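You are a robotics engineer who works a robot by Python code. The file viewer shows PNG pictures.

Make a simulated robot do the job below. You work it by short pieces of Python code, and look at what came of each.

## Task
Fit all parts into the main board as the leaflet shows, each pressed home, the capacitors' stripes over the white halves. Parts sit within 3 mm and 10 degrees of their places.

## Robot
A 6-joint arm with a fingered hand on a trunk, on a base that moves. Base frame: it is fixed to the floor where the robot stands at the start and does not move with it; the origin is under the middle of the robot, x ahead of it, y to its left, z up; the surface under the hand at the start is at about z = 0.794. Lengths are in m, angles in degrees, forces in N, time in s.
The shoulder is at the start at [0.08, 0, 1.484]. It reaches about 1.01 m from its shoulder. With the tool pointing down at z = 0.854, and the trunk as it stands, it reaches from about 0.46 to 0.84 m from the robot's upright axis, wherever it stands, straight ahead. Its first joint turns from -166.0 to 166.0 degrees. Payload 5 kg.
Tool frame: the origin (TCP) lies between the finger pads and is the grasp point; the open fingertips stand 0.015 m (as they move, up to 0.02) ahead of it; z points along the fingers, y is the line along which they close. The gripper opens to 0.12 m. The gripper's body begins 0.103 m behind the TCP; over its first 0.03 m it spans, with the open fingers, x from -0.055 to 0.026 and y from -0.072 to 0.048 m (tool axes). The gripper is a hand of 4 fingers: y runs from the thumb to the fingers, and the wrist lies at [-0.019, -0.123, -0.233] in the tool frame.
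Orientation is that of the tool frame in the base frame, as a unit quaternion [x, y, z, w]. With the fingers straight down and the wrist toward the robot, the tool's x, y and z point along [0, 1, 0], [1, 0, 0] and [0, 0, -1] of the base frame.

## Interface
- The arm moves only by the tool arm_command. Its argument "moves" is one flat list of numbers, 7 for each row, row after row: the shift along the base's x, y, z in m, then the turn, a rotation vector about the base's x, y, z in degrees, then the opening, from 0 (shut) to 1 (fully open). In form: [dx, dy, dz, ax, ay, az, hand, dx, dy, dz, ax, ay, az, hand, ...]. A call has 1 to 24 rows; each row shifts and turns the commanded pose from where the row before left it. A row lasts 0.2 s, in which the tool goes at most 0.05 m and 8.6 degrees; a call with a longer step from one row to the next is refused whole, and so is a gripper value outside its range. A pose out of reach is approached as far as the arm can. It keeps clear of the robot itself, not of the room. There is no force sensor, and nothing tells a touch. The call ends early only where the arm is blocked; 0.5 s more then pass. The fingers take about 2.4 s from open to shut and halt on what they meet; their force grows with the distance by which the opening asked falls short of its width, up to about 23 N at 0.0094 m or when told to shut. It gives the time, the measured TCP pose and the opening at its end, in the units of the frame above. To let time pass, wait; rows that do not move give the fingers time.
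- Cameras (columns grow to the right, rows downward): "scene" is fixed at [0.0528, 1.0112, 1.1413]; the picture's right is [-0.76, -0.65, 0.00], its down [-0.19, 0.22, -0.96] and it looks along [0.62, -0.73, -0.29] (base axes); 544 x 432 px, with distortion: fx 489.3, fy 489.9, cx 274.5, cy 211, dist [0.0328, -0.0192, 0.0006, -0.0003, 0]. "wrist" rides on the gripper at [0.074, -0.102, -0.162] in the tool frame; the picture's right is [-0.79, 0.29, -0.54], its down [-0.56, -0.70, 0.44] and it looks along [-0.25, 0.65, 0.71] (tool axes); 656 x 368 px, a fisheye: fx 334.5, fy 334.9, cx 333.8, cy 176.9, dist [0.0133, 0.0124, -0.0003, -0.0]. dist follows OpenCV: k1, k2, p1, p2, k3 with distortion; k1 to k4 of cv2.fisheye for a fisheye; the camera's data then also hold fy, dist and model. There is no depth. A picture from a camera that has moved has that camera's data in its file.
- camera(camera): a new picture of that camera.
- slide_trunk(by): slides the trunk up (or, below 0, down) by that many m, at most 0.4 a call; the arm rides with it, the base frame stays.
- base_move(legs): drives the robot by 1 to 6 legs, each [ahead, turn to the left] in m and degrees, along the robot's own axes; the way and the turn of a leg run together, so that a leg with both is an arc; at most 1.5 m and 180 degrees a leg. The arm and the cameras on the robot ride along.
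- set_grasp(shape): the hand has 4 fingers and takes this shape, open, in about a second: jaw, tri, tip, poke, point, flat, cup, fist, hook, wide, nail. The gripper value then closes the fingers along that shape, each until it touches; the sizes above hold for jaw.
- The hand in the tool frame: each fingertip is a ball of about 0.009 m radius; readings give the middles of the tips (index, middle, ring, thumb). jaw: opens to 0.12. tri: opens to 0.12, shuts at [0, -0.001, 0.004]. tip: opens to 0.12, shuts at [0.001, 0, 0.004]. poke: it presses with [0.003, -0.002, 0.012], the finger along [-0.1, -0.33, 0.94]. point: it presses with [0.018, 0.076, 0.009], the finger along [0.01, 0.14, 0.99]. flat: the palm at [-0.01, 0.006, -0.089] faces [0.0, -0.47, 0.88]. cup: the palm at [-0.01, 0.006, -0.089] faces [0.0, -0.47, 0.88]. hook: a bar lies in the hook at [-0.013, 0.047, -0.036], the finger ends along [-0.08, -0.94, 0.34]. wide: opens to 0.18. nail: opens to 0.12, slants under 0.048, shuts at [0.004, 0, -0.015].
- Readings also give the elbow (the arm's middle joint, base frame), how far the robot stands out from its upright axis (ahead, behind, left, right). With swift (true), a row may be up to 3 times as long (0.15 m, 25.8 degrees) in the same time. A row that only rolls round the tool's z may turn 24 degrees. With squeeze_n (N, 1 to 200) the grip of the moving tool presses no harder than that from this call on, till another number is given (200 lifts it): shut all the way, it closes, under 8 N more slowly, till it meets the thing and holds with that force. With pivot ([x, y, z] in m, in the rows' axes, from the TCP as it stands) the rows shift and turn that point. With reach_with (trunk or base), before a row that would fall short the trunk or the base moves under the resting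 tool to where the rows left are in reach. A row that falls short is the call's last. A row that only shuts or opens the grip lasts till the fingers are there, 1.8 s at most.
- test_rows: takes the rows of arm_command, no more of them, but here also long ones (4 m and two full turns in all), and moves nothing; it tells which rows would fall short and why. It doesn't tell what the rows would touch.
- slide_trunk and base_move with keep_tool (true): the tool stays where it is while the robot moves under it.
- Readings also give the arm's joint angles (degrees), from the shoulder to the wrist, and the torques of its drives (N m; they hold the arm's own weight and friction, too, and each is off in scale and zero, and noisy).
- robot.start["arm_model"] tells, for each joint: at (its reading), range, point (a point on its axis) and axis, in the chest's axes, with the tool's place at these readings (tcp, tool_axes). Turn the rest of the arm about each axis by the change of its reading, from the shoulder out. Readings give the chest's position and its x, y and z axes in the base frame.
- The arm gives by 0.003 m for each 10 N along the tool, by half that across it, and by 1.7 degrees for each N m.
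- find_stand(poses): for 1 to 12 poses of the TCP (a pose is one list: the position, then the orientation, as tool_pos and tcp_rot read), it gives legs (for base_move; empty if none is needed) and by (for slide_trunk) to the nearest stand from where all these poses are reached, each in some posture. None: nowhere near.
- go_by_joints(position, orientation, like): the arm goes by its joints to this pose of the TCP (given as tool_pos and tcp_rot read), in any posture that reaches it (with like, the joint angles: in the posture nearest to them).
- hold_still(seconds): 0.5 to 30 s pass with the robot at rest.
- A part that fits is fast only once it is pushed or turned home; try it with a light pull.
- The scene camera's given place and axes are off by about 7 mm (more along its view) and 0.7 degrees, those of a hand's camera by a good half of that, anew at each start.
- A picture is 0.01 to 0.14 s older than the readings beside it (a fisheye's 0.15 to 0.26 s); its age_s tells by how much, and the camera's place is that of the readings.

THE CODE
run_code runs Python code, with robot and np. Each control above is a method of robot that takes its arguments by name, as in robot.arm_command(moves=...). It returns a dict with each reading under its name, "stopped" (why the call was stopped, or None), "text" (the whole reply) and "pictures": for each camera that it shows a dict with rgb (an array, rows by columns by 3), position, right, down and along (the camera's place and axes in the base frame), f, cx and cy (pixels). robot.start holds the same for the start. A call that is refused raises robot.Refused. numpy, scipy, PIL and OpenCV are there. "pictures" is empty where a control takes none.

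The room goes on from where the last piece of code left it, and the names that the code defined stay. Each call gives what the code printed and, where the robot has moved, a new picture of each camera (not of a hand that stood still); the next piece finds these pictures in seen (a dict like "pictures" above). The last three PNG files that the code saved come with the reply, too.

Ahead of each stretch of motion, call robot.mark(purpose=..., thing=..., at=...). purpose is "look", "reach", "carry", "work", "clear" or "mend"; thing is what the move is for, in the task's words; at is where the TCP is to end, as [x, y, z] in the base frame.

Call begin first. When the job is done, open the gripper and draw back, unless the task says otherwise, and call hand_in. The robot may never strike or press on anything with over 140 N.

Request:
begin()

```text
The code runs in /workdir/runs/start0.
time_s: 0.0
tool_pos: [0.6242, -0.185, 1.0833]
tcp_rot: [0.707, 0.707, 0.0, 0.0]
width: 0.1196
shape: jaw
fingertips: [[0.0076, 0.0681, 0.0039], [-0.0134, 0.0691, 0.0045], [-0.0363, 0.0692, 0.0001], [0.0004, -0.0691, 0.002]]
joint angles: [25.7, 21.9, 0.0, 109.3, 15.3, -96.8, -19.2]
joint torques: [1.55, 18.89, -2.55, 11.14, 0.67, 1.46, 0.26]
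elbow: [0.2493, -0.083, 1.1225]
trunk travel left (down, up): [-0.763, 0.077]
robot x, y, heading: [-0.0015, -0.0012, 0.0]
stands out: [0.717, 0.296, 0.338, 0.338]
chest position: [-0.0005, 0.0001, 1.4843]
chest axes: [[1.0, 0.0, -0.0001], [0.0, 1.0, 0.0001], [0.0001, -0.0001, 1.0]]
at 0 s; pictures: scene, wrist
```

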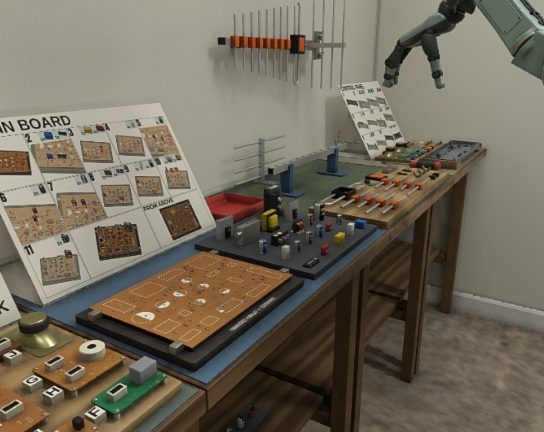

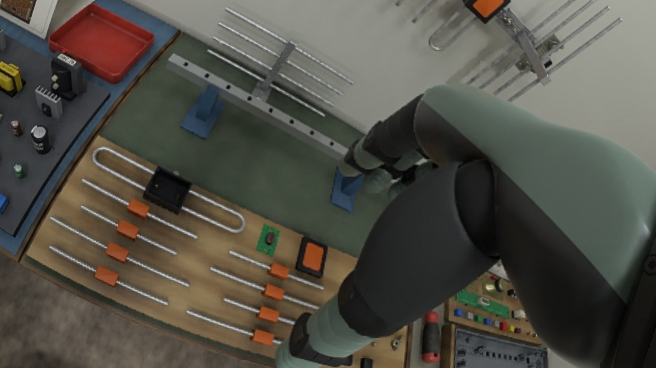

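```python
import numpy as np, cv2
from PIL import Image
S=robot.start
print({k:v for k,v in S.items() if k not in('pictures','text')})
for c,p in S['pictures'].items():
    print(c,{k:(v if k!='rgb' else v.shape) for k,v in p.items()})
def save(img,name,box=None,s=3):
    if box: img=img[box[1]:box[3],box[0]:box[2]]
    Image.fromarray(cv2.resize(np.ascontiguousarray(img),None,fx=s,fy=s,interpolation=cv2.INTER_CUBIC)).save(name)
sc=S['pictures']['scene']['rgb']
save(sc,'a.png',(0,90,230,320),5)
save(sc,'b.png',(180,170,400,300),6)
save(sc,'c.png',(60,230,320,390),5)
```

```text
{'stopped': None, 'time_s': 0.0, 'tool_pos': [0.6242, -0.185, 1.0833], 'tcp_rot': [0.707, 0.707, 0.0, 0.0], 'width': 0.1196, 'shape': 'jaw', 'fingertips': [[0.0076, 0.0681, 0.0039], [-0.0134, 0.0691, 0.0045], [-0.0363, 0.0692, 0.0001], [0.0004, -0.0691, 0.002]], 'joint angles': [25.7, 21.9, 0.0, 109.3, 15.3, -96.8, -19.2], 'joint torques': [1.55, 18.89, -2.55, 11.14, 0.67, 1.46, 0.26], 'elbow': [0.2493, -0.083, 1.1225], 'trunk travel left (down, up)': [-0.763, 0.077], 'robot x, y, heading': [-0.0015, -0.0012, 0.0], 'stands out': [0.717, 0.296, 0.338, 0.338], 'chest position': [-0.0005, 0.0001, 1.4843], 'chest axes': [[1.0, 0.0, -0.0001], [0.0, 1.0, 0.0001], [0.0001, -0.0001, 1.0]], 'arm_model': {'at': [25.75, 21.91, 0.0, 109.29, 15.26, -96.78, -19.22], 'range': [[-164.0, 164.0], [-66.0, 124.0], [0.0, 0.0], [2.0, 147.0], [-164.0, 164.0], [-115.0, 115.0], [-172.0, 172.0]], 'point': [[0.0799, 0.0001, 0.1051], [0.0799, 0.0001, 0.0001], [0.1209, -0.0197, -0.1132], [0.2491, -0.0815, -0.3632], [0.3458, -0.1281, -0.3207], [0.5024, -0.2037, -0.1684], [0.5445, -0.2037, -0.2243]], 'axis': [[0.0001, -0.0001, -1.0], [-0.4344, -0.9007, 0.0], [0.0, 0.0, 0.0], [-0.4344, -0.9007, 0.0], [0.6777, -0.3268, 0.6588],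 [-0.2629, -0.9443, -0.198], [0.602, -0.0002, -0.7985]], 'slides': [False, False, False, False, False, False, False], 'tcp': [0.6253, -0.1843, -0.4014], 'tool_axes': [[0.0001, 1.0, -0.0002], [1.0, -0.0001, 0.0002], [0.0002, -0.0002, -1.0]]}}
scene {'position': array([0.0528, 1.0112, 1.1413]), 'right': array([-0.7604, -0.6495,  0.    ]), 'down': array([-0.1883,  0.2205, -0.957 ]), 'along': array([ 0.6216, -0.7277, -0.29  ]), 'f': 489.3, 'cx': 274.5, 'cy': 211.0, 'fy': 489.9, 'dist': array([ 0.0328, -0.0192,  0.0006, -0.0003,  0.    ]), 'model': 'radial', 'age_s': 0.024, 'rgb': (432, 544, 3)}
wrist {'position': array([ 0.5225, -0.1101,  1.2431]), 'right': array([ 0.288 , -0.7884,  0.5436]), 'down': array([-0.7   , -0.5606, -0.4423]), 'along': array([ 0.6535, -0.2531, -0.7133]), 'f': 334.5, 'cx': 333.8, 'cy': 176.9, 'fy': 334.9, 'dist': array([ 0.0133,  0.0124, -0.0003, -0.    ]), 'model': 'fisheye', 'age_s': 0.227, 'rgb': (368, 656, 3)}
at 0 s; pictures: a.png, b.png, c.png
```

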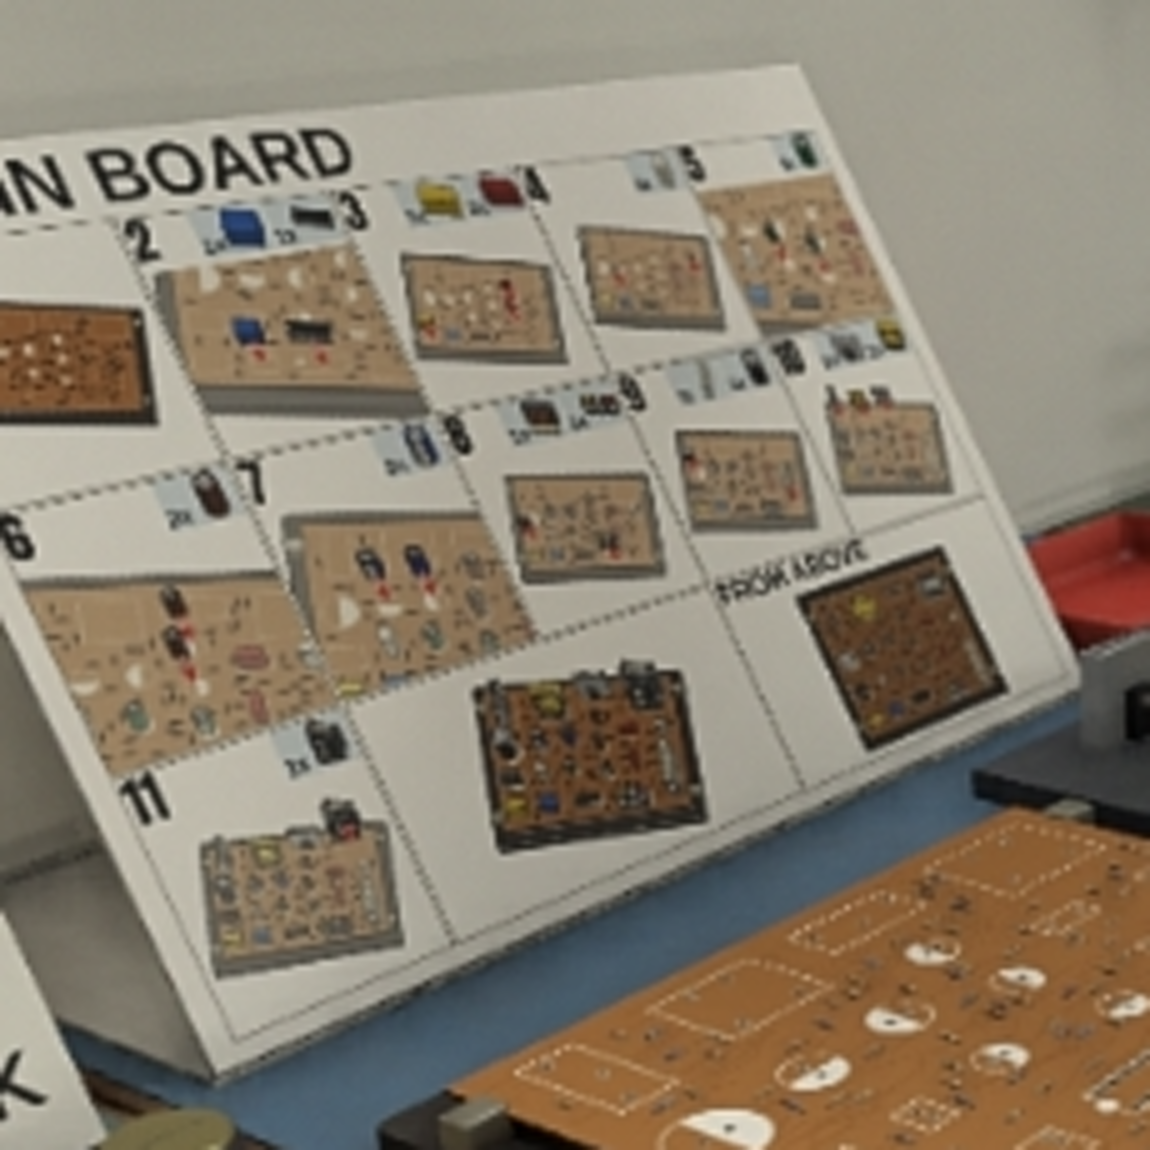

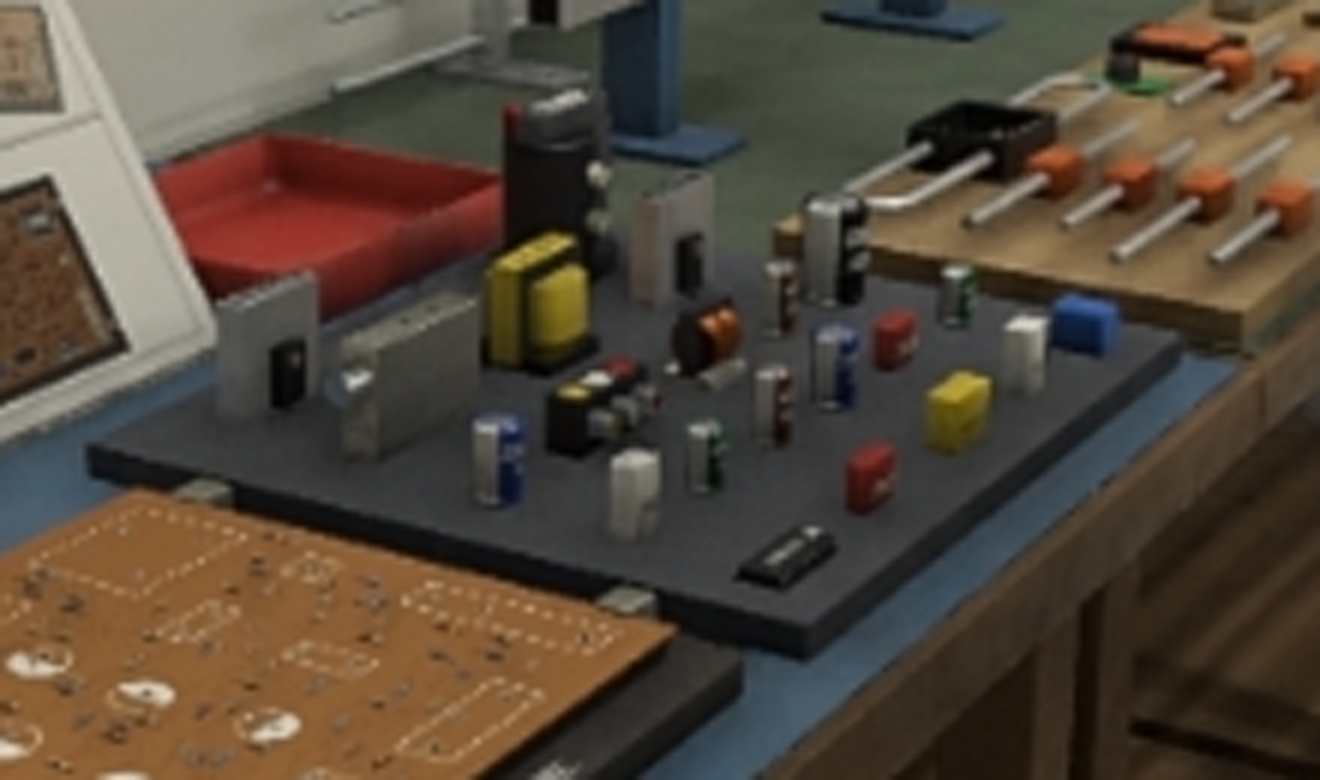

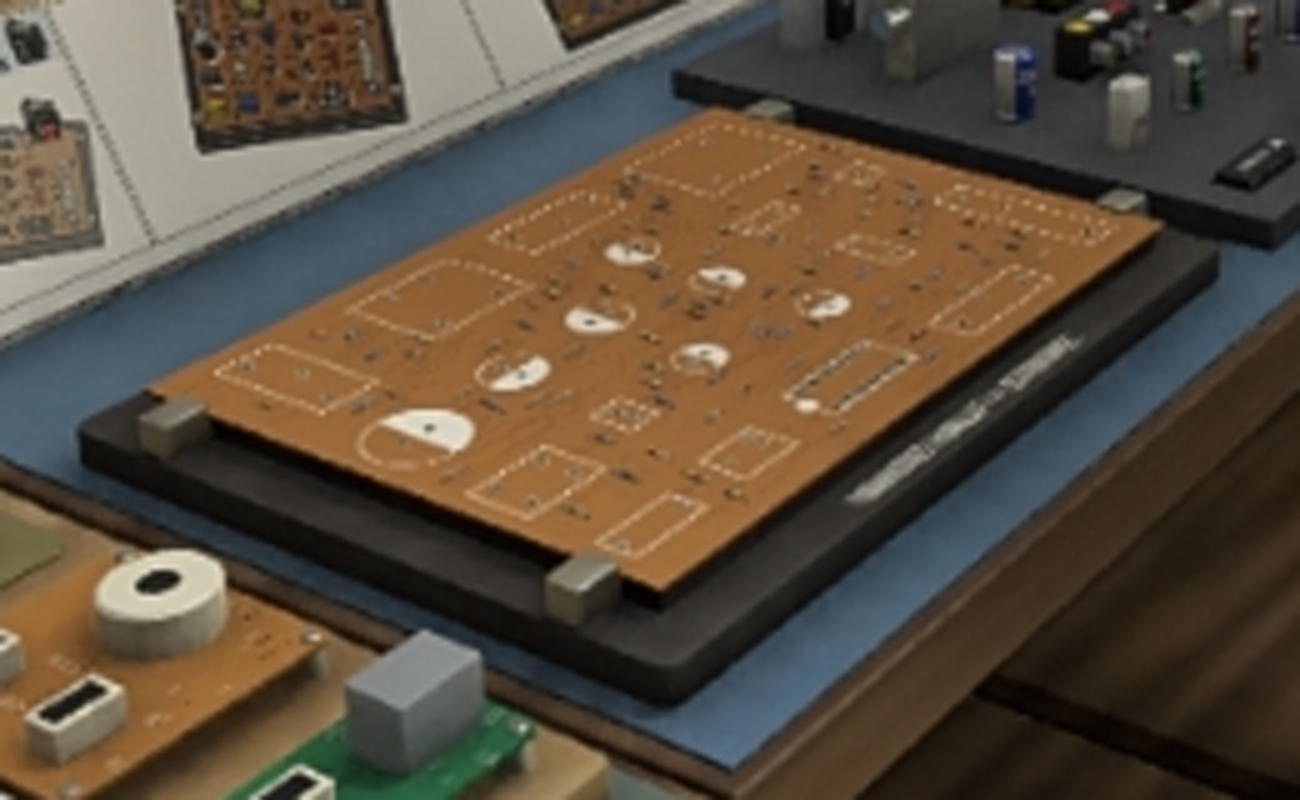

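```python
from scipy.spatial.transform import Rotation as Rot
def Kof(p): return np.array([[p['f'],0,p['cx']],[0,p.get('fy',p['f']),p['cy']],[0,0,1.]])
def Rof(p):
    R=np.stack([p['right'],p['down'],p['along']],1)
    u,s,vt=np.linalg.svd(R); return u@vt
def rays(p,uv):
    uv=np.array(uv,float).reshape(-1,1,2)
    if p['model']=='fisheye':
        x=(uv[:,0,0]-p['cx'])/p['f']; y=(uv[:,0,1]-p['cy'])/p['fy']
        td=np.hypot(x,y); t=td.copy(); k=p['dist']
        for _ in range(10):
            t=td/(1+k[0]*t**2+k[1]*t**4+k[2]*t**6+k[3]*t**8)
        s=np.sin(t)/np.maximum(td,1e-9)
        d=np.stack([x*s,y*s,np.cos(t)],1)
    else:
        n=cv2.undistortPoints(uv,Kof(p),np.array(p['dist'])).reshape(-1,2)
        d=np.c_[n,np.ones(len(n))]; d/=np.linalg.norm(d,axis=1)[:,None]
    return d@Rof(p).T
def onz(p,uv,z):
    d=rays(p,uv); o=np.array(p['position']); t=(z-o[2])/d[:,2]
    return o+d*t[:,None]
def proj(p,P):
    P=np.array(P,float).reshape(-1,3); c=(P-p['position'])@Rof(p)
    k=p['dist']
    if p['model']=='fisheye':
        r=np.hypot(c[:,0],c[:,1]); t=np.arctan2(r,c[:,2])
        td=t*(1+k[0]*t**2+k[1]*t**4+k[2]*t**6+k[3]*t**8); s=td/np.maximum(r,1e-12)
        return np.stack([p['cx']+p['f']*c[:,0]*s,p['cy']+p['fy']*c[:,1]*s],1)
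    x=c[:,0]/c[:,2]; y=c[:,1]/c[:,2]; r2=x*x+y*y
    a=1+k[0]*r2+k[1]*r2**2+k[4]*r2**3
    xd=x*a+2*k[2]*x*y+k[3]*(r2+2*x*x); yd=y*a+k[2]*(r2+2*y*y)+2*k[3]*x*y
    return np.stack([p['cx']+p['f']*xd,p['cy']+p['fy']*yd],1)
def ortho(p,x0,x1,y0,y1,z,res=0.0005):
    # picture: up = +x, right = -y
    xs=np.arange(x1,x0,-res); ys=np.arange(y1,y0,-res)
    X,Y=np.meshgrid(xs,ys,indexing='ij')
    uv=proj(p,np.c_[X.ravel(),Y.ravel(),np.full(X.size,z)]).astype(np.float32)
    return cv2.remap(p['rgb'],uv[:,0].reshape(X.shape),uv[:,1].reshape(X.shape),cv2.INTER_CUBIC)
ps=S['pictures']['scene']; pw=S['pictures']['wrist']
print('board',onz(ps,[(89.5,308),(202,251.5),(292,274.5),(192.5,348)],0.82))
print('mat',onz(ps,[(194.5,245),(314,275),(376.5,226)],0.81))
print('leaflet',onz(ps,[(43.5,306),(216,228)],0.794))
print('table edge',onz(ps,[(207,385),(385,231)],0.794))
print('mat w',onz(pw,[(110,95),(15,235)],0.81))
Image.fromarray(ortho(ps,0.35,1.0,-0.2,0.9,0.815,0.001)).save('a.png')
Image.fromarray(ortho(pw,0.35,1.0,-0.5,0.6,0.815,0.001)).save('b.png')
```

```text
board [[0.63747183 0.71549486 0.82      ]
 [0.67849044 0.47710964 0.82      ]
 [0.49525064 0.45049893 0.82      ]
 [0.45462437 0.68916296 0.82      ]]
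mat [[0.73408121 0.4473905  0.81      ]
 [0.48054699 0.41125763 0.81      ]
 [0.52762603 0.12263287 0.81      ]]
leaflet [[0.7426757  0.73200402 0.794     ]
 [0.81143034 0.32076004 0.794     ]]
table edge [[0.41735514 0.70124372 0.794     ]
 [0.5199137  0.09781133 0.794     ]]
mat w [[0.78936539 0.12010878 0.81      ]
 [0.54577702 0.07969129 0.81      ]]
at 0 s; pictures: a.png, b.png
```

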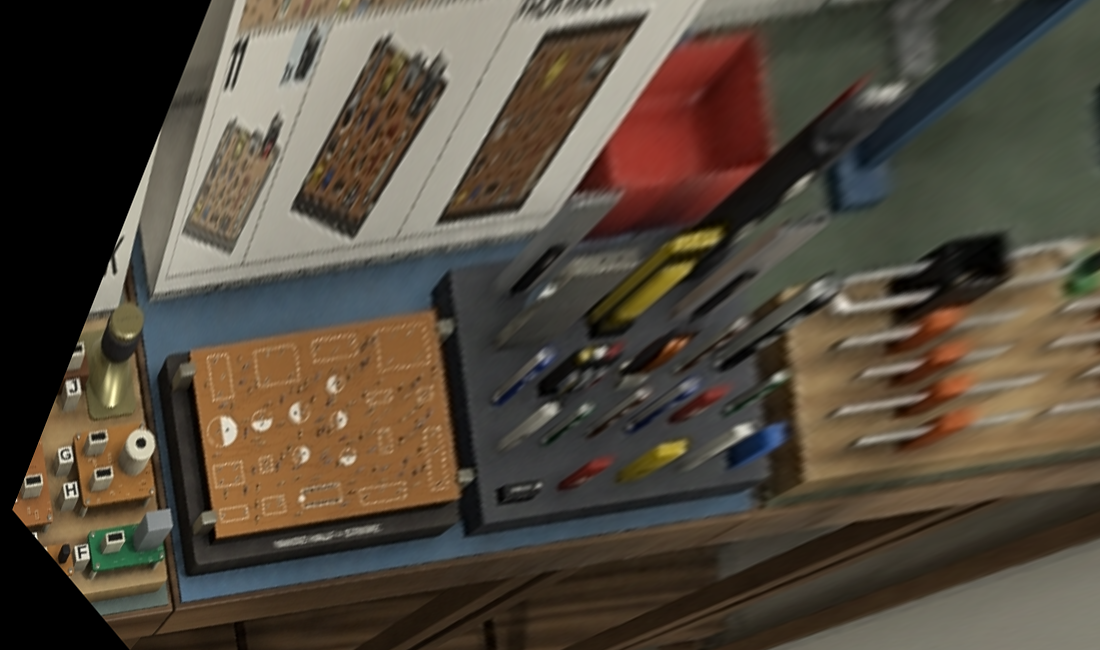

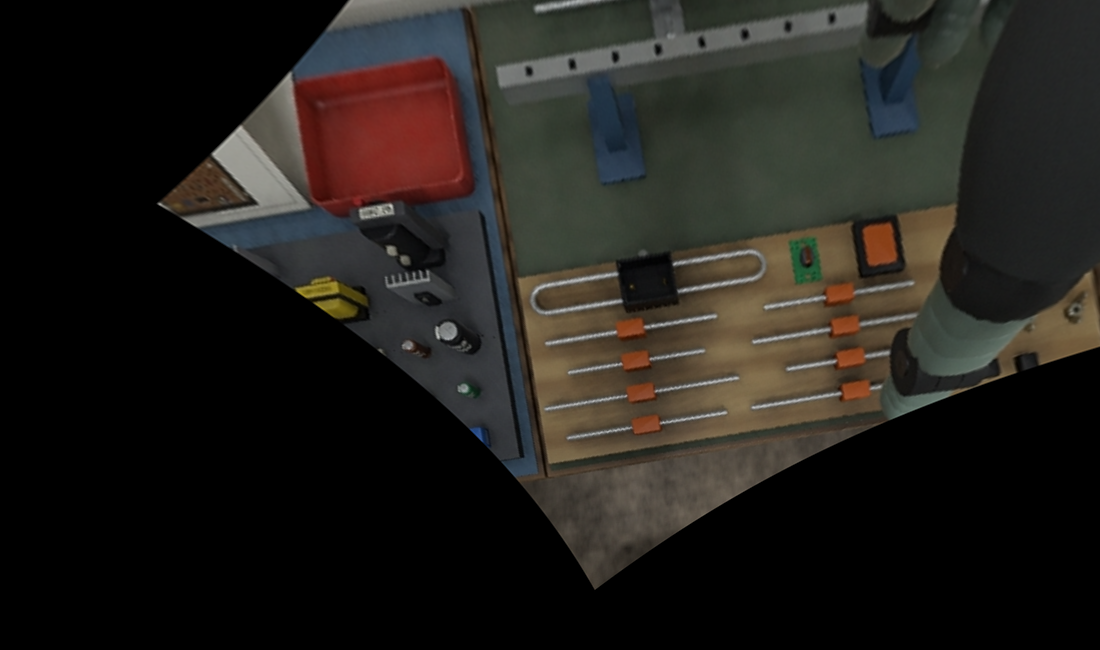

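```python
from scipy.optimize import least_squares
AM=S['arm_model']; Q0=np.array(AM['at']); PT=np.array(AM['point']); AX=np.array(AM['axis']); RG=np.array(AM['range'])
TA=np.array(AM['tool_axes']).T; TP=np.array(AM['tcp'])
def rodr(a,t):
    K=np.array([[0,-a[2],a[1]],[a[2],0,-a[0]],[-a[1],a[0],0]]); return np.eye(3)+np.sin(t)*K+(1-np.cos(t))*K@K
JI=[0,1,3,4,5,6]
def fk(q,jac=False):
    R=np.eye(3); t=np.zeros(3); axs=[];pts=[]
    for i in JI:
        a=AX[i]/np.linalg.norm(AX[i])
        axs.append(R@a); pts.append(R@PT[i]+t)
        Ri=rodr(a,np.radians(q[i]-Q0[i])); ti=PT[i]-Ri@PT[i]
        t=R@ti+t; R=R@Ri
    p=R@TP+t; Rt=R@TA
    if jac:
        J=np.array([np.r_[np.cross(a,p-o),a] for a,o in zip(axs,pts)]).T
        return p,Rt,J,pts
    return p,Rt
def ik(p,R,q):
    q=np.array(q,float)
    for it in range(60):
        pp,RR,J,_=fk(q,True)
        e=np.r_[p-pp,Rot.from_matrix(R@RR.T).as_rotvec()]
        if np.linalg.norm(e)<1e-5: return q,True
        dq=np.linalg.solve(J.T@J+1e-5*np.eye(6),J.T@e); dq*=min(1,0.3/np.abs(dq).max())
        q[JI]+=np.degrees(dq)
    return q,False
R0=np.array([[0,1,0],[1,0,0],[0,0,-1.]])
def Rz(d): return Rot.from_euler('z',d,degrees=True).as_matrix()
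def yawrange(pc,show=False):
    q0,ok=ik(np.array(pc),R0,Q0)
    if not ok: return None
    out=[]
    for sg in(-1,1):
        q=q0.copy(); last=0
        for y in range(5,185,5):
            q2,ok=ik(np.array(pc),Rz(sg*y)@R0,q)
            if not ok or any((q2[i]<RG[i,0]+3 or q2[i]>RG[i,1]-3) for i in JI) or q2[3]<15 or abs(q2[5])<15: break
            q=q2; last=y
            if show and y%30==0: print(sg*y,q.round(0))
        out.append(sg*last)
    return out
for dz in(0,0.06,-0.06):
  for z in (0.83,0.94):
    print('trunk',dz,'z',z)
    for x in(0.45,0.52,0.6,0.68,0.75):
        print(x,[yawrange([x,y,z-1.4843-dz]) for y in(0.28,0.1,-0.1,-0.28)])
yawrange([0.58,0.1,0.83-1.4843],True)
```

```text
trunk 0 z 0.83
0.45 [[-80, 180], [-90, 125], [-120, 95], [-155, 105]]
0.52 [[-115, 160], [-100, 145], [-130, 120], [-180, 95]]
0.6 [[-75, 115], [-130, 135], [-150, 110], [-135, 60]]
0.68 [[-45, 80], [-85, 90], [-105, 70], [-95, 30]]
0.75 [[-15, 40], [-55, 55], [-75, 40], None]
trunk 0 z 0.94
0.45 [[-45, 125], [-60, 90], [-90, 60], [-120, 50]]
0.52 [[-55, 130], [-70, 100], [-95, 70], [-120, 65]]
0.6 [[-85, 150], [-80, 110], [-100, 90], [-140, 95]]
0.68 [[-75, 110], [-120, 120], [-140, 100], [-125, 60]]
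0.75 [[-50, 75], [-85, 85], [-100, 65], [-95, 30]]
trunk 0.06 z 0.83
0.45 [[-120, 175], [-120, 175], [-155, 145], [-180, 100]]
0.52 [[-85, 130], [-145, 175], [-175, 150], [-150, 65]]
0.6 [[-55, 95], [-100, 105], [-125, 85], [-110, 35]]
0.68 [[-25, 55], [-65, 65], [-85, 50], [-75, 5]]
0.75 [None, [-30, 30], [-45, 10], None]
trunk 0.06 z 0.94
0.45 [[-60, 145], [-75, 110], [-105, 80], [-135, 70]]
0.52 [[-80, 180], [-85, 115], [-110, 90], [-145, 135]]
0.6 [[-95, 130], [-105, 170], [-125, 150], [-150, 75]]
0.68 [[-60, 95], [-100, 105], [-120, 85], [-110, 45]]
0.75 [[-35, 60], [-70, 70], [-90, 55], [-80, 15]]
trunk -0.06 z 0.83
0.45 [[-60, 140], [-70, 105], [-100, 75], [-130, 65]]
0.52 [[-75, 160], [-80, 115], [-105, 85], [-140, 95]]
0.6 [[-95, 135], [-100, 175], [-120, 155], [-155, 80]]
0.68 [[-65, 95], [-105, 105], [-125, 85], [-115, 45]]
0.75 [[-35, 65], [-75, 75], [-90, 55], [-80, 20]]
trunk -0.06 z 0.94
0.45 [[-30, 110], [-45, 75], [-75, 45], [-105, 35]]
0.52 [[-40, 115], [-55, 80], [-80, 55], [-105, 50]]
0.6 [[-60, 130], [-65, 95], [-85, 70], [-115, 75]]
0.68 [[-90, 120], [-85, 135], [-100, 120], [-140, 70]]
0.75 [[-60, 90], [-95, 95], [-115, 80], [-105, 40]]
-30 [-21.   4.   0.  89. -30. -71.  55.]
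-60 [-25.  12.   0.  79. -37. -88.  85.]
-90 [ -25.   23.    0.   63.  -34. -102.  112.]
-120 [ -22.   34.    0.   44.  -23. -108.  140.]
30 [ -3.   3.   0.  90.  18. -61. -31.]
60 [  2.  11.   0.  81.  33. -75. -66.]
90 [  3.  21.   0.  66.  37. -89. -94.]
120 [  -0.   32.    0.   47.   32.  -99. -120.]
150 [  -5.   46.    0.   21.   20.  -98. -148.]
at 0 s; pictures: none, as the robot has not moved
```

```python
LOG=[]
def brief(r):
    print('t',r['time_s'],'stop',r['stopped'],'pos',r['tool_pos'],'rot',r['tcp_rot'],'w',r['width'],'q',r['joint angles'],'tau',r['joint torques'])
robot.mark(purpose='reach',thing='parts on the mat beside the main board',at=[0.666,0.280,1.083])
r=robot.base_move(legs=[[0,86.8],[0.358,0],[0,-77.2]])
print(r['text'])
```

```text
time_s: 10.8
tool_pos: [0.6617, 0.2903, 1.0814]
tcp_rot: [0.64, 0.769, 0.0, 0.0]
width: 0.1196
shape: jaw
fingertips: [[0.0076, 0.0681, 0.0039], [-0.0134, 0.0691, 0.0045], [-0.0363, 0.0692, 0.0001], [0.0004, -0.0691, 0.002]]
joint angles: [25.8, 21.9, 0.0, 109.2, 15.3, -96.7, -19.2]
joint torques: [0.34, 17.8, -3.04, 11.46, 0.61, 1.42, 0.09]
elbow: [0.2733, 0.3278, 1.1217]
trunk travel left (down, up): [-0.763, 0.077]
robot x, y, heading: [0.0158, 0.3627, 10.3]
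stands out: [0.718, 0.296, 0.338, 0.338]
chest position: [0.0143, 0.3587, 1.4829]
chest axes: [[0.9836, 0.1805, -0.0001], [-0.1805, 0.9836, 0.0001], [0.0001, -0.0001, 1.0]]
at 11 s; pictures: scene, wrist
```

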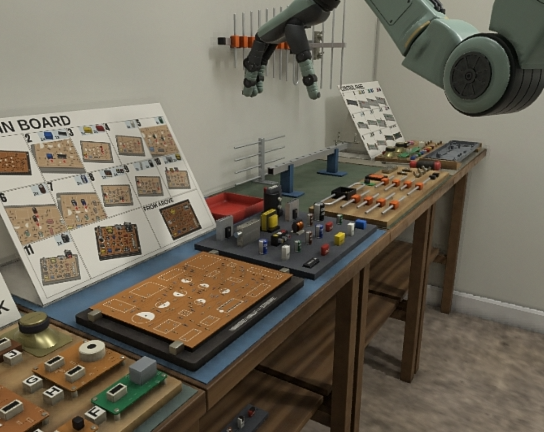

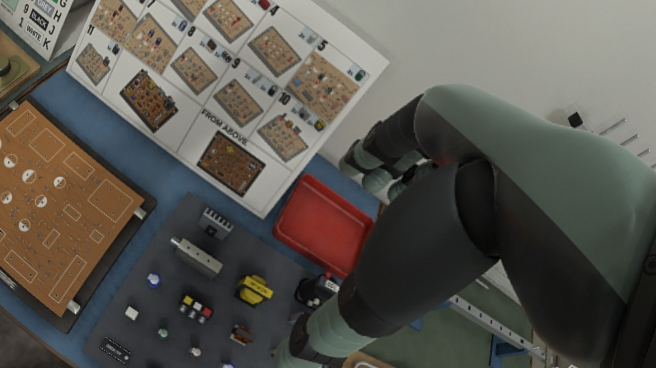

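```python
import pickle
PICS=[]
def keep(p,r,tag):
    d=dict(p); d['tool_pos']=np.array(r['tool_pos']); d['tcp_rot']=np.array(r['tcp_rot']); d['q']=np.array(r['joint angles']); d['tag']=tag
    d['width']=r['width']; d['tips']=r['fingertips']; d['chest']=(r['chest position'],r['chest axes'])
    PICS.append(d); return d
p1=keep(seen['wrist'],r,'stand')
print({k:v for k,v in seen['wrist'].items() if k!='rgb'})
def tri(ps_,uvs):
    A=np.zeros((3,3));b=np.zeros(3)
    for p,uv in zip(ps_,uvs):
        d=rays(p,[uv])[0]; M=np.eye(3)-np.outer(d,d); A+=M; b+=M@p['position']
    X=np.linalg.solve(A,b); return X,[ (proj(p,X)[0]-uv).round(1) for p,uv in zip(ps_,uvs)]
print(tri([ps,p1],[(160,103),(389,61)]))
print(tri([ps,p1],[(216,227),(264,219)]))
print(tri([ps,p1],[(43.5,305),(66,69)]))
print(tri([ps,p1],[(202,251.5),(144,198)]))
print(tri([ps,p1],[(292,274.5),(61,317)]))
print(tri([ps,p1],[(89.5,308),(25,98)]))
def plane(p,o,ux,uy,w,h,res):
    a=np.arange(0,w,res); b=np.arange(0,h,res); A,B=np.meshgrid(a,b)
    P=o+A[...,None]*ux+B[...,None]*uy
    uv=proj(p,P.reshape(-1,3)).astype(np.float32)
    return cv2.remap(p['rgb'],uv[:,0].reshape(A.shape),uv[:,1].reshape(A.shape),cv2.INTER_LANCZOS4)
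TR=tri([ps,p1],[(160,103),(389,61)])[0]; BR=tri([ps,p1],[(216,227),(264,219)])[0]; BL=tri([ps,p1],[(43.5,305),(66,69)])[0]
ux=(BR-BL)/np.linalg.norm(BR-BL); uy=(BR-TR)/np.linalg.norm(BR-TR); print(np.linalg.norm(BR-BL),np.linalg.norm(BR-TR),ux,uy)
Image.fromarray(plane(p1,TR+BL-BR,ux,uy,0.43,0.3,0.0003)).save('a.png')
Image.fromarray(plane(ps,TR+BL-BR,ux,uy,0.43,0.3,0.0003)).save('b.png')
save(p1['rgb'],'c.png',(0,80,340,368),4)
```

```text
{'position': array([0.5498, 0.3454, 1.2425]), 'right': array([ 0.4253, -0.7244,  0.5426]), 'down': array([-0.5882, -0.6769, -0.4426]), 'along': array([ 0.6878, -0.1309, -0.7139]), 'f': 334.5, 'cx': 333.8, 'cy': 176.9, 'fy': 334.9, 'dist': array([ 0.0133,  0.0124, -0.0003, -0.    ]), 'model': 'fisheye', 'age_s': 0.247}
(array([0.95185652, 0.34174613, 1.05477995]), [array([0.5, 0.6]), array([ 0.4, -1.2])])
(array([0.81628092, 0.31411517, 0.79288212]), [array([0.7, 0.3]), array([ 0.1, -1.1])])
(array([0.75270298, 0.72673233, 0.78924129]), [array([0.8, 0.5]), array([ 0.1, -0.8])])
(array([0.70051781, 0.45766305, 0.80827865]), [array([0.3, 0.1]), array([ 0. , -0.4])])
(array([0.51460084, 0.42612894, 0.80600717]), [array([-0.1, -0. ]), array([-0. ,  0.1])])
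(array([0.66226767, 0.70258641, 0.80597043]), [array([0.3, 0.2]), array([ 0. , -0.3])])
0.4175024934523056 0.29620041951829684 [ 0.15228159 -0.98829867  0.00872049] [-0.45771576 -0.09328466 -0.8841913 ]
at 11 s; pictures: a.png, b.png, c.png
```

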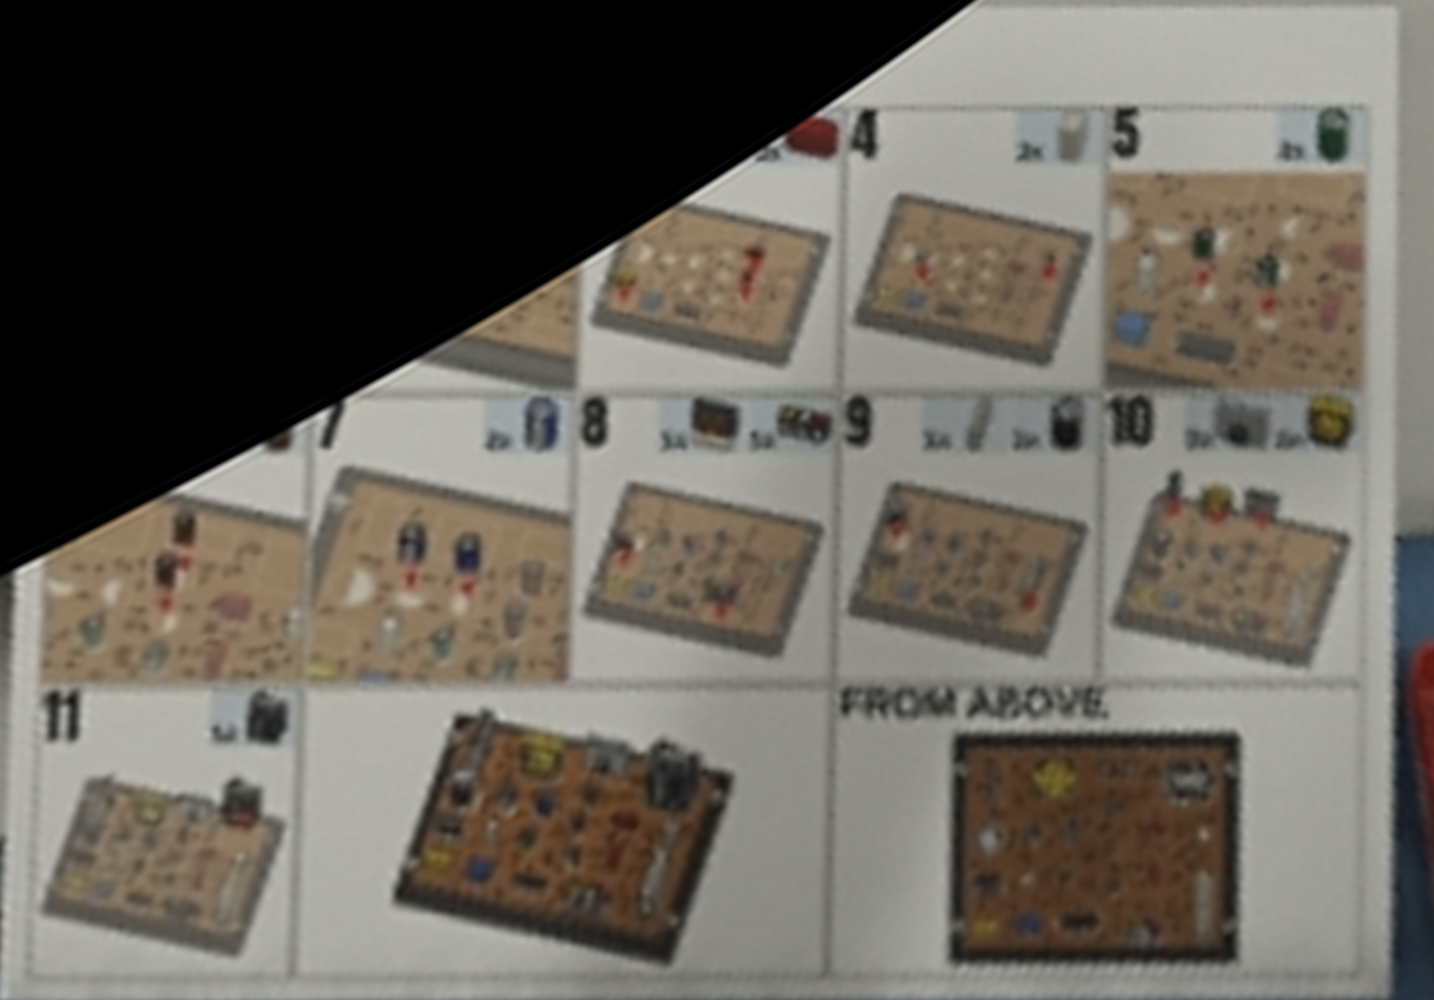

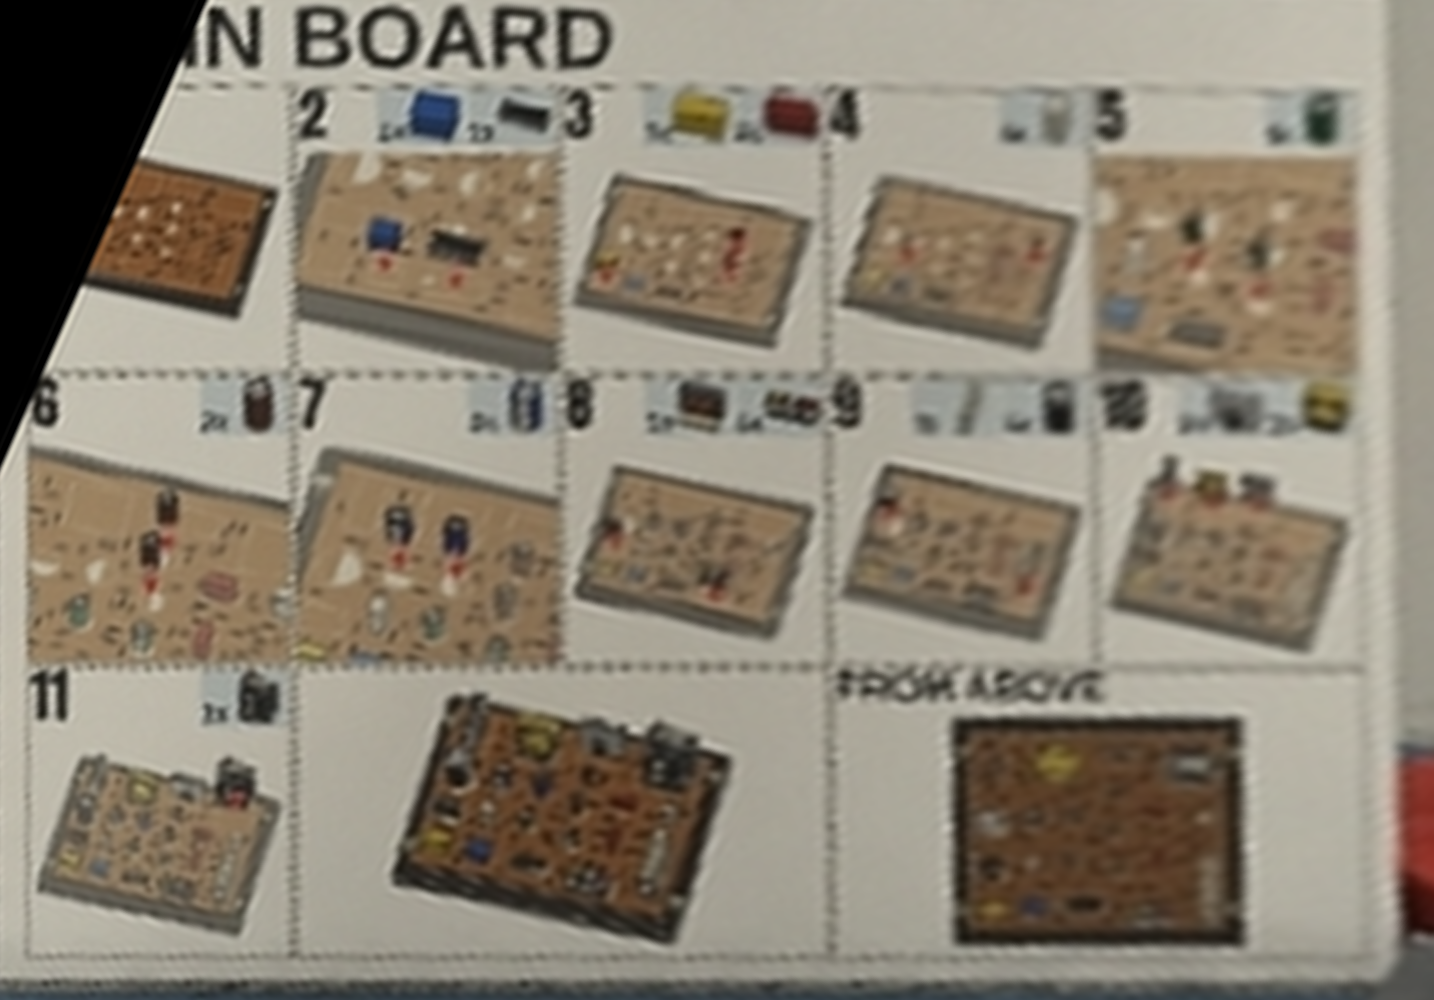

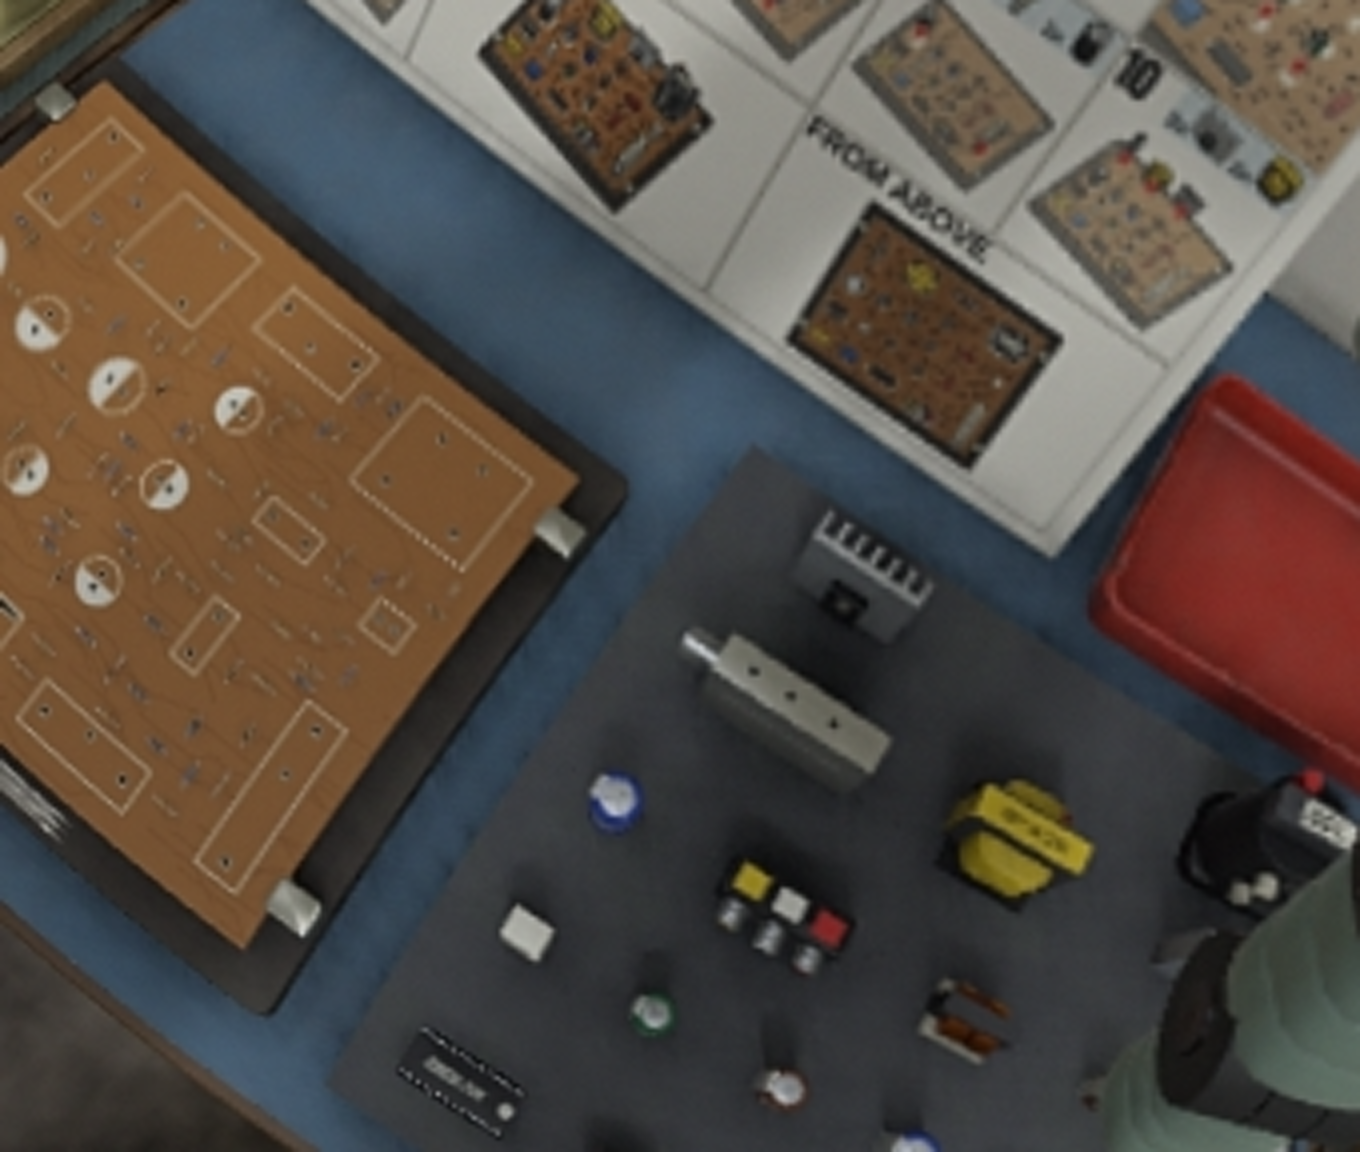

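```python
TH=9.4; RT=Rz(TH)
def T2B(P): return np.array(P,float)@RT.T
def B2T(P): return np.array(P,float)@RT
def orthoT(p,n0,n1,l0,l1,z,res=0.0003):
    ns=np.arange(n1,n0,-res); ls=np.arange(l1,l0,-res)
    X,Y=np.meshgrid(ns,ls,indexing='ij')
    uv=proj(p,T2B(np.c_[X.ravel(),Y.ravel(),np.full(X.size,z)])).astype(np.float32)
    return cv2.remap(p['rgb'],uv[:,0].reshape(X.shape),uv[:,1].reshape(X.shape),cv2.INTER_CUBIC)
CH=np.array(r['chest position']); CHR=np.array(r['chest axes']).T
def ikB(p,R,q=None):
    q=np.array(r['joint angles'] if q is None else q,float)
    q,ok=ik(CHR.T@(np.array(p)-CH),CHR.T@R,q)
    ok=ok and all(RG[i,0]+3<q[i]<RG[i,1]-3 for i in JI) and q[3]>15
    return q,ok
# nominal hand-eye
for p_,r_ in((pw,S),(p1,r)):
    Rt=Rot.from_quat(r_['tcp_rot']).as_matrix()
    print(Rt.T@(p_['position']-r_['tool_pos']), (Rt.T@Rof(p_)).T.round(4))
Rt=Rot.from_quat(r['tcp_rot']).as_matrix()
HE_t=np.array([0.074,-0.102,-0.162]); HE_R=Rt.T@Rof(p1)
def camat(pos,R,base=None):
    p=dict(p1 if base is None else base); C=R@HE_R
    p['position']=pos+R@HE_t; p['right'],p['down'],p['along']=C[:,0],C[:,1],C[:,2]; return p
print('leaflet T',B2T([TR,BR,BL]))
LO=TR+BL-BR; LN=np.cross(uy,ux); LN*=np.sign(LN[2]); print(LN)
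hp=np.array([[x,y,z] for x in(-0.06,0.029) for y in(-0.08,0.088) for z in(0.014,-0.06)]+[[0.074+a,-0.102+b,-0.162+c] for a in(-.025,.025) for b in(-.025,.025) for c in(-.025,.025)])
def cost(x,tg,ret=False):
    pos=x[:3]; R=Rot.from_rotvec(x[3:]).as_matrix()@RT@R0
    H=pos+hp@R.T
    c=[np.minimum((H-LO)@LN-0.035,0)*300,np.minimum(H[:,2]-0.875,0)*300]
    p=camat(pos,R); uv=proj(p,tg)
    c+= [np.minimum(uv[:,0]-15,0)/20,np.minimum(uv[:,1]-10,0)/20,np.minimum(355-uv[:,1],0)/20,np.minimum((400-(uv[:,1]-90)*0.52)-uv[:,0],0)/20]
    area=cv2.contourArea(uv.astype(np.float32).astype(np.float32)); 
    a=0.5*abs(np.sum(uv[:,0]*np.roll(uv[:,1],1)-uv[:,1]*np.roll(uv[:,0],1)))
    c+=[[300/np.sqrt(a)],x[3:]*0.8]
    if ret: return pos,R,uv
    return np.concatenate(c)
LOOK=[]
for u0,u1 in((0.10,0.24),(0.26,0.41)):
    tg=np.array([LO+u*ux+v*uy for u,v in((u0,0.12),(u1,0.12),(u1,0.292),(u0,0.292))])
    s=least_squares(cost,np.r_[tg.mean(0)+[-0.12,-0.08,0.05],0,0,0],args=(tg,))
    pos,R,uv=cost(s.x,tg,True); LOOK.append((pos,R))
    print(B2T(pos).round(3),np.degrees(B2T(s.x[3:])).round(0),uv.round(0),np.linalg.norm(tg-camat(pos,R)['position'],axis=1).round(2),ikB(pos,R))
Image.fromarray(orthoT(p1,0.53,0.88,0.0,0.65,0.808,0.0005)).save('a.png')
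```

```text
[ 0.0749 -0.1017 -0.1598] [[-0.7884  0.288  -0.5436]
 [-0.5607 -0.7     0.4423]
 [-0.2531  0.6535  0.7133]]
[ 0.07450349 -0.10003424 -0.1611    ] [[-0.7896  0.2867 -0.5426]
 [-0.5588 -0.7013  0.4426]
 [-0.2536  0.6526  0.7139]]
leaflet T [[0.99489116 0.18169434 1.05477995]
 [0.8566232  0.17657742 0.79288212]
 [0.86129006 0.59403795 0.78924129]]
[-0.87465858 -0.13065456  0.46656541]
[0.813 0.328 0.917] [-10. -18. -48.] [[ 15.  10.]
 [237.  63.]
 [190. 278.]
 [ 14. 311.]] [0.19 0.23 0.29 0.25] (array([-11.3104025 ,  22.8447892 ,   0.        ,  68.72885859,
       -53.54502518, -68.23476312,  70.75521558]), np.True_)
[0.81  0.165 0.916] [ -9. -19. -47.] [[ 15.  10.]
 [246.  64.]
 [201. 275.]
 [ 14. 306.]] [0.2  0.24 0.29 0.26] (array([  7.22561429,  19.69332488,   0.        ,  73.43707473,
       -44.08399157, -53.44752596,  55.36747053]), np.True_)
at 11 s; pictures: a.png
```

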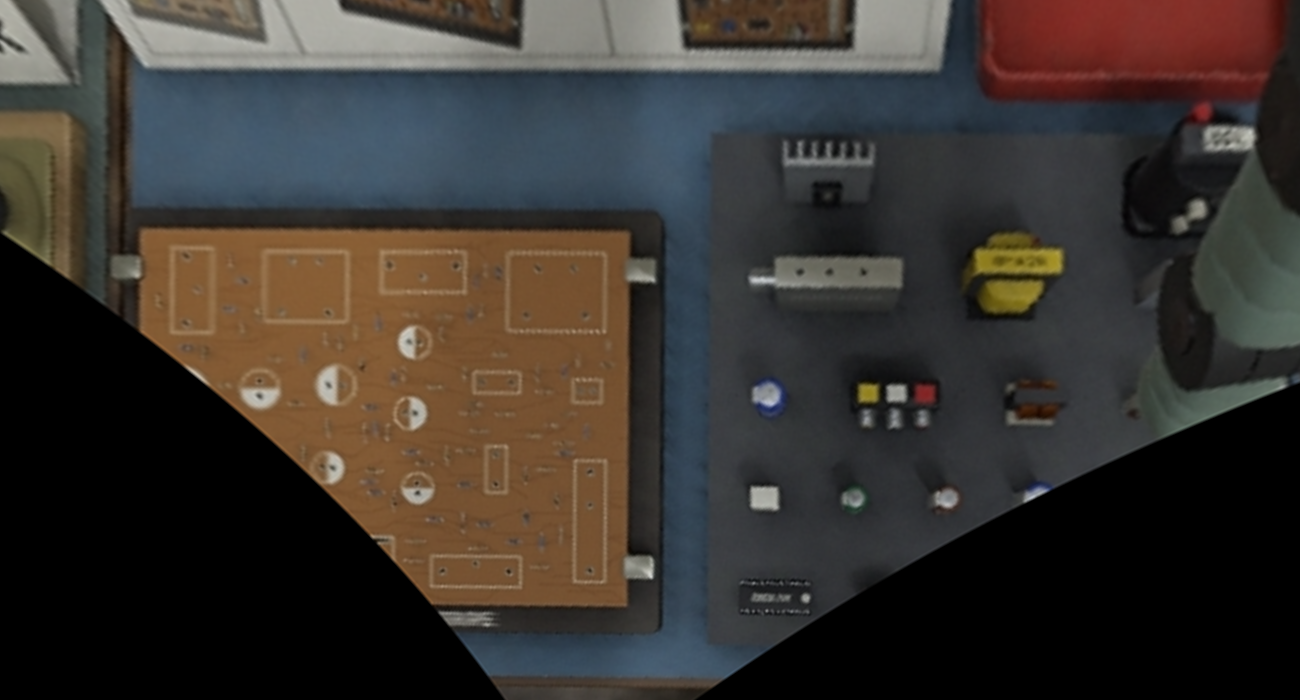

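```python
def cost(x,tg,zmin,ret=False):
    pos=x[:3]; R=Rot.from_rotvec(x[3:]).as_matrix()@RT@R0
    H=pos+hp@R.T
    c=[np.minimum((H-LO)@LN-0.03,0)*300,np.minimum(H[:,2]-zmin,0)*300]
    p=camat(pos,R); uv=proj(p,tg)
    c+= [np.minimum(uv[:,0]-15,0)/20,np.minimum(uv[:,1]-10,0)/20,np.minimum(355-uv[:,1],0)/20,np.minimum((400-(uv[:,1]-90)*0.52)-uv[:,0],0)/20]
    a=0.5*abs(np.sum(uv[:,0]*np.roll(uv[:,1],1)-uv[:,1]*np.roll(uv[:,0],1)))
    c+=[[300/np.sqrt(a)],x[3:]*0.5]
    if ret: return pos,R,uv
    return np.concatenate(c)
LOOK=[]
for u0,u1,v0,zm in((0.115,0.225,0.205,0.842),(0.275,0.41,0.135,0.875)):
    tg=np.array([LO+u*ux+v*uy for u,v in((u0,v0),(u1,v0),(u1,0.29),(u0,0.29))])
    s=least_squares(cost,np.r_[tg.mean(0)+[-0.12,-0.08,0.05],0,0,0],args=(tg,zm))
    pos,R,uv=cost(s.x,tg,zm,True); LOOK.append((pos,R))
    print(B2T(pos).round(3),np.degrees(B2T(s.x[3:])).round(0),uv.round(0),np.linalg.norm(tg-camat(pos,R)['position'],axis=1).round(2),ikB(pos,R))
    print(B2T(pos+hp@R.T).round(3)[:8])
BC=T2B([[0.766,0.58,0.808],[0.765,0.335,0.808],[0.577,0.337,0.808],[0.578,0.581,0.808]])
for pT,yw in(((0.72,0.33,1.0),-20),((0.73,0.33,0.99),-30),((0.70,0.34,1.0),-30),((0.72,0.30,1.0),-30)):
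    print(pT,yw,proj(camat(T2B(pT),Rz(yw)@RT@R0),BC).round(0).tolist())
```

```text
[0.784 0.334 0.868] [-26.  13. -54.] [[ 26.   9.]
 [259.  43.]
 [189. 147.]
 [ 12. 172.]] [0.12 0.18 0.22 0.18] (array([-10.9250216 ,  56.22614725,   0.        ,   4.60525425,
       -45.8246937 , -74.9848319 ,  75.25024947]), False)
[[0.689 0.365 0.883]
 [0.717 0.385 0.949]
 [0.786 0.228 0.883]
 [0.814 0.248 0.949]
 [0.753 0.41  0.842]
 [0.781 0.43  0.907]
 [0.85  0.273 0.842]
 [0.878 0.293 0.907]]
[0.829 0.163 0.925] [-18. -21. -52.] [[ 15.  58.]
 [236. 109.]
 [187. 305.]
 [ 14. 355.]] [0.16 0.22 0.28 0.23] (array([  2.94833945,  25.66584903,   0.        ,  62.22713047,
       -59.66740906, -58.40790409,  68.33678832]), np.True_)
[[0.738 0.179 0.884]
 [0.724 0.21  0.95 ]
 [0.832 0.061 0.958]
 [0.818 0.091 1.024]
 [0.81  0.231 0.875]
 [0.796 0.261 0.941]
 [0.904 0.113 0.949]
 [0.89  0.143 1.015]]
(0.72, 0.33, 1.0) -20 [[25.0, 193.0], [237.0, 254.0], [222.0, 426.0], [-26.0, 378.0]]
(0.73, 0.33, 0.99) -30 [[2.0, 238.0], [234.0, 261.0], [251.0, 437.0], [-6.0, 444.0]]
(0.7, 0.34, 1.0) -30 [[19.0, 213.0], [238.0, 238.0], [252.0, 406.0], [5.0, 410.0]]
(0.72, 0.3, 1.0) -30 [[-19.0, 227.0], [204.0, 253.0], [218.0, 430.0], [-33.0, 427.0]]
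at 11 s; pictures: none, as the robot has not moved
```

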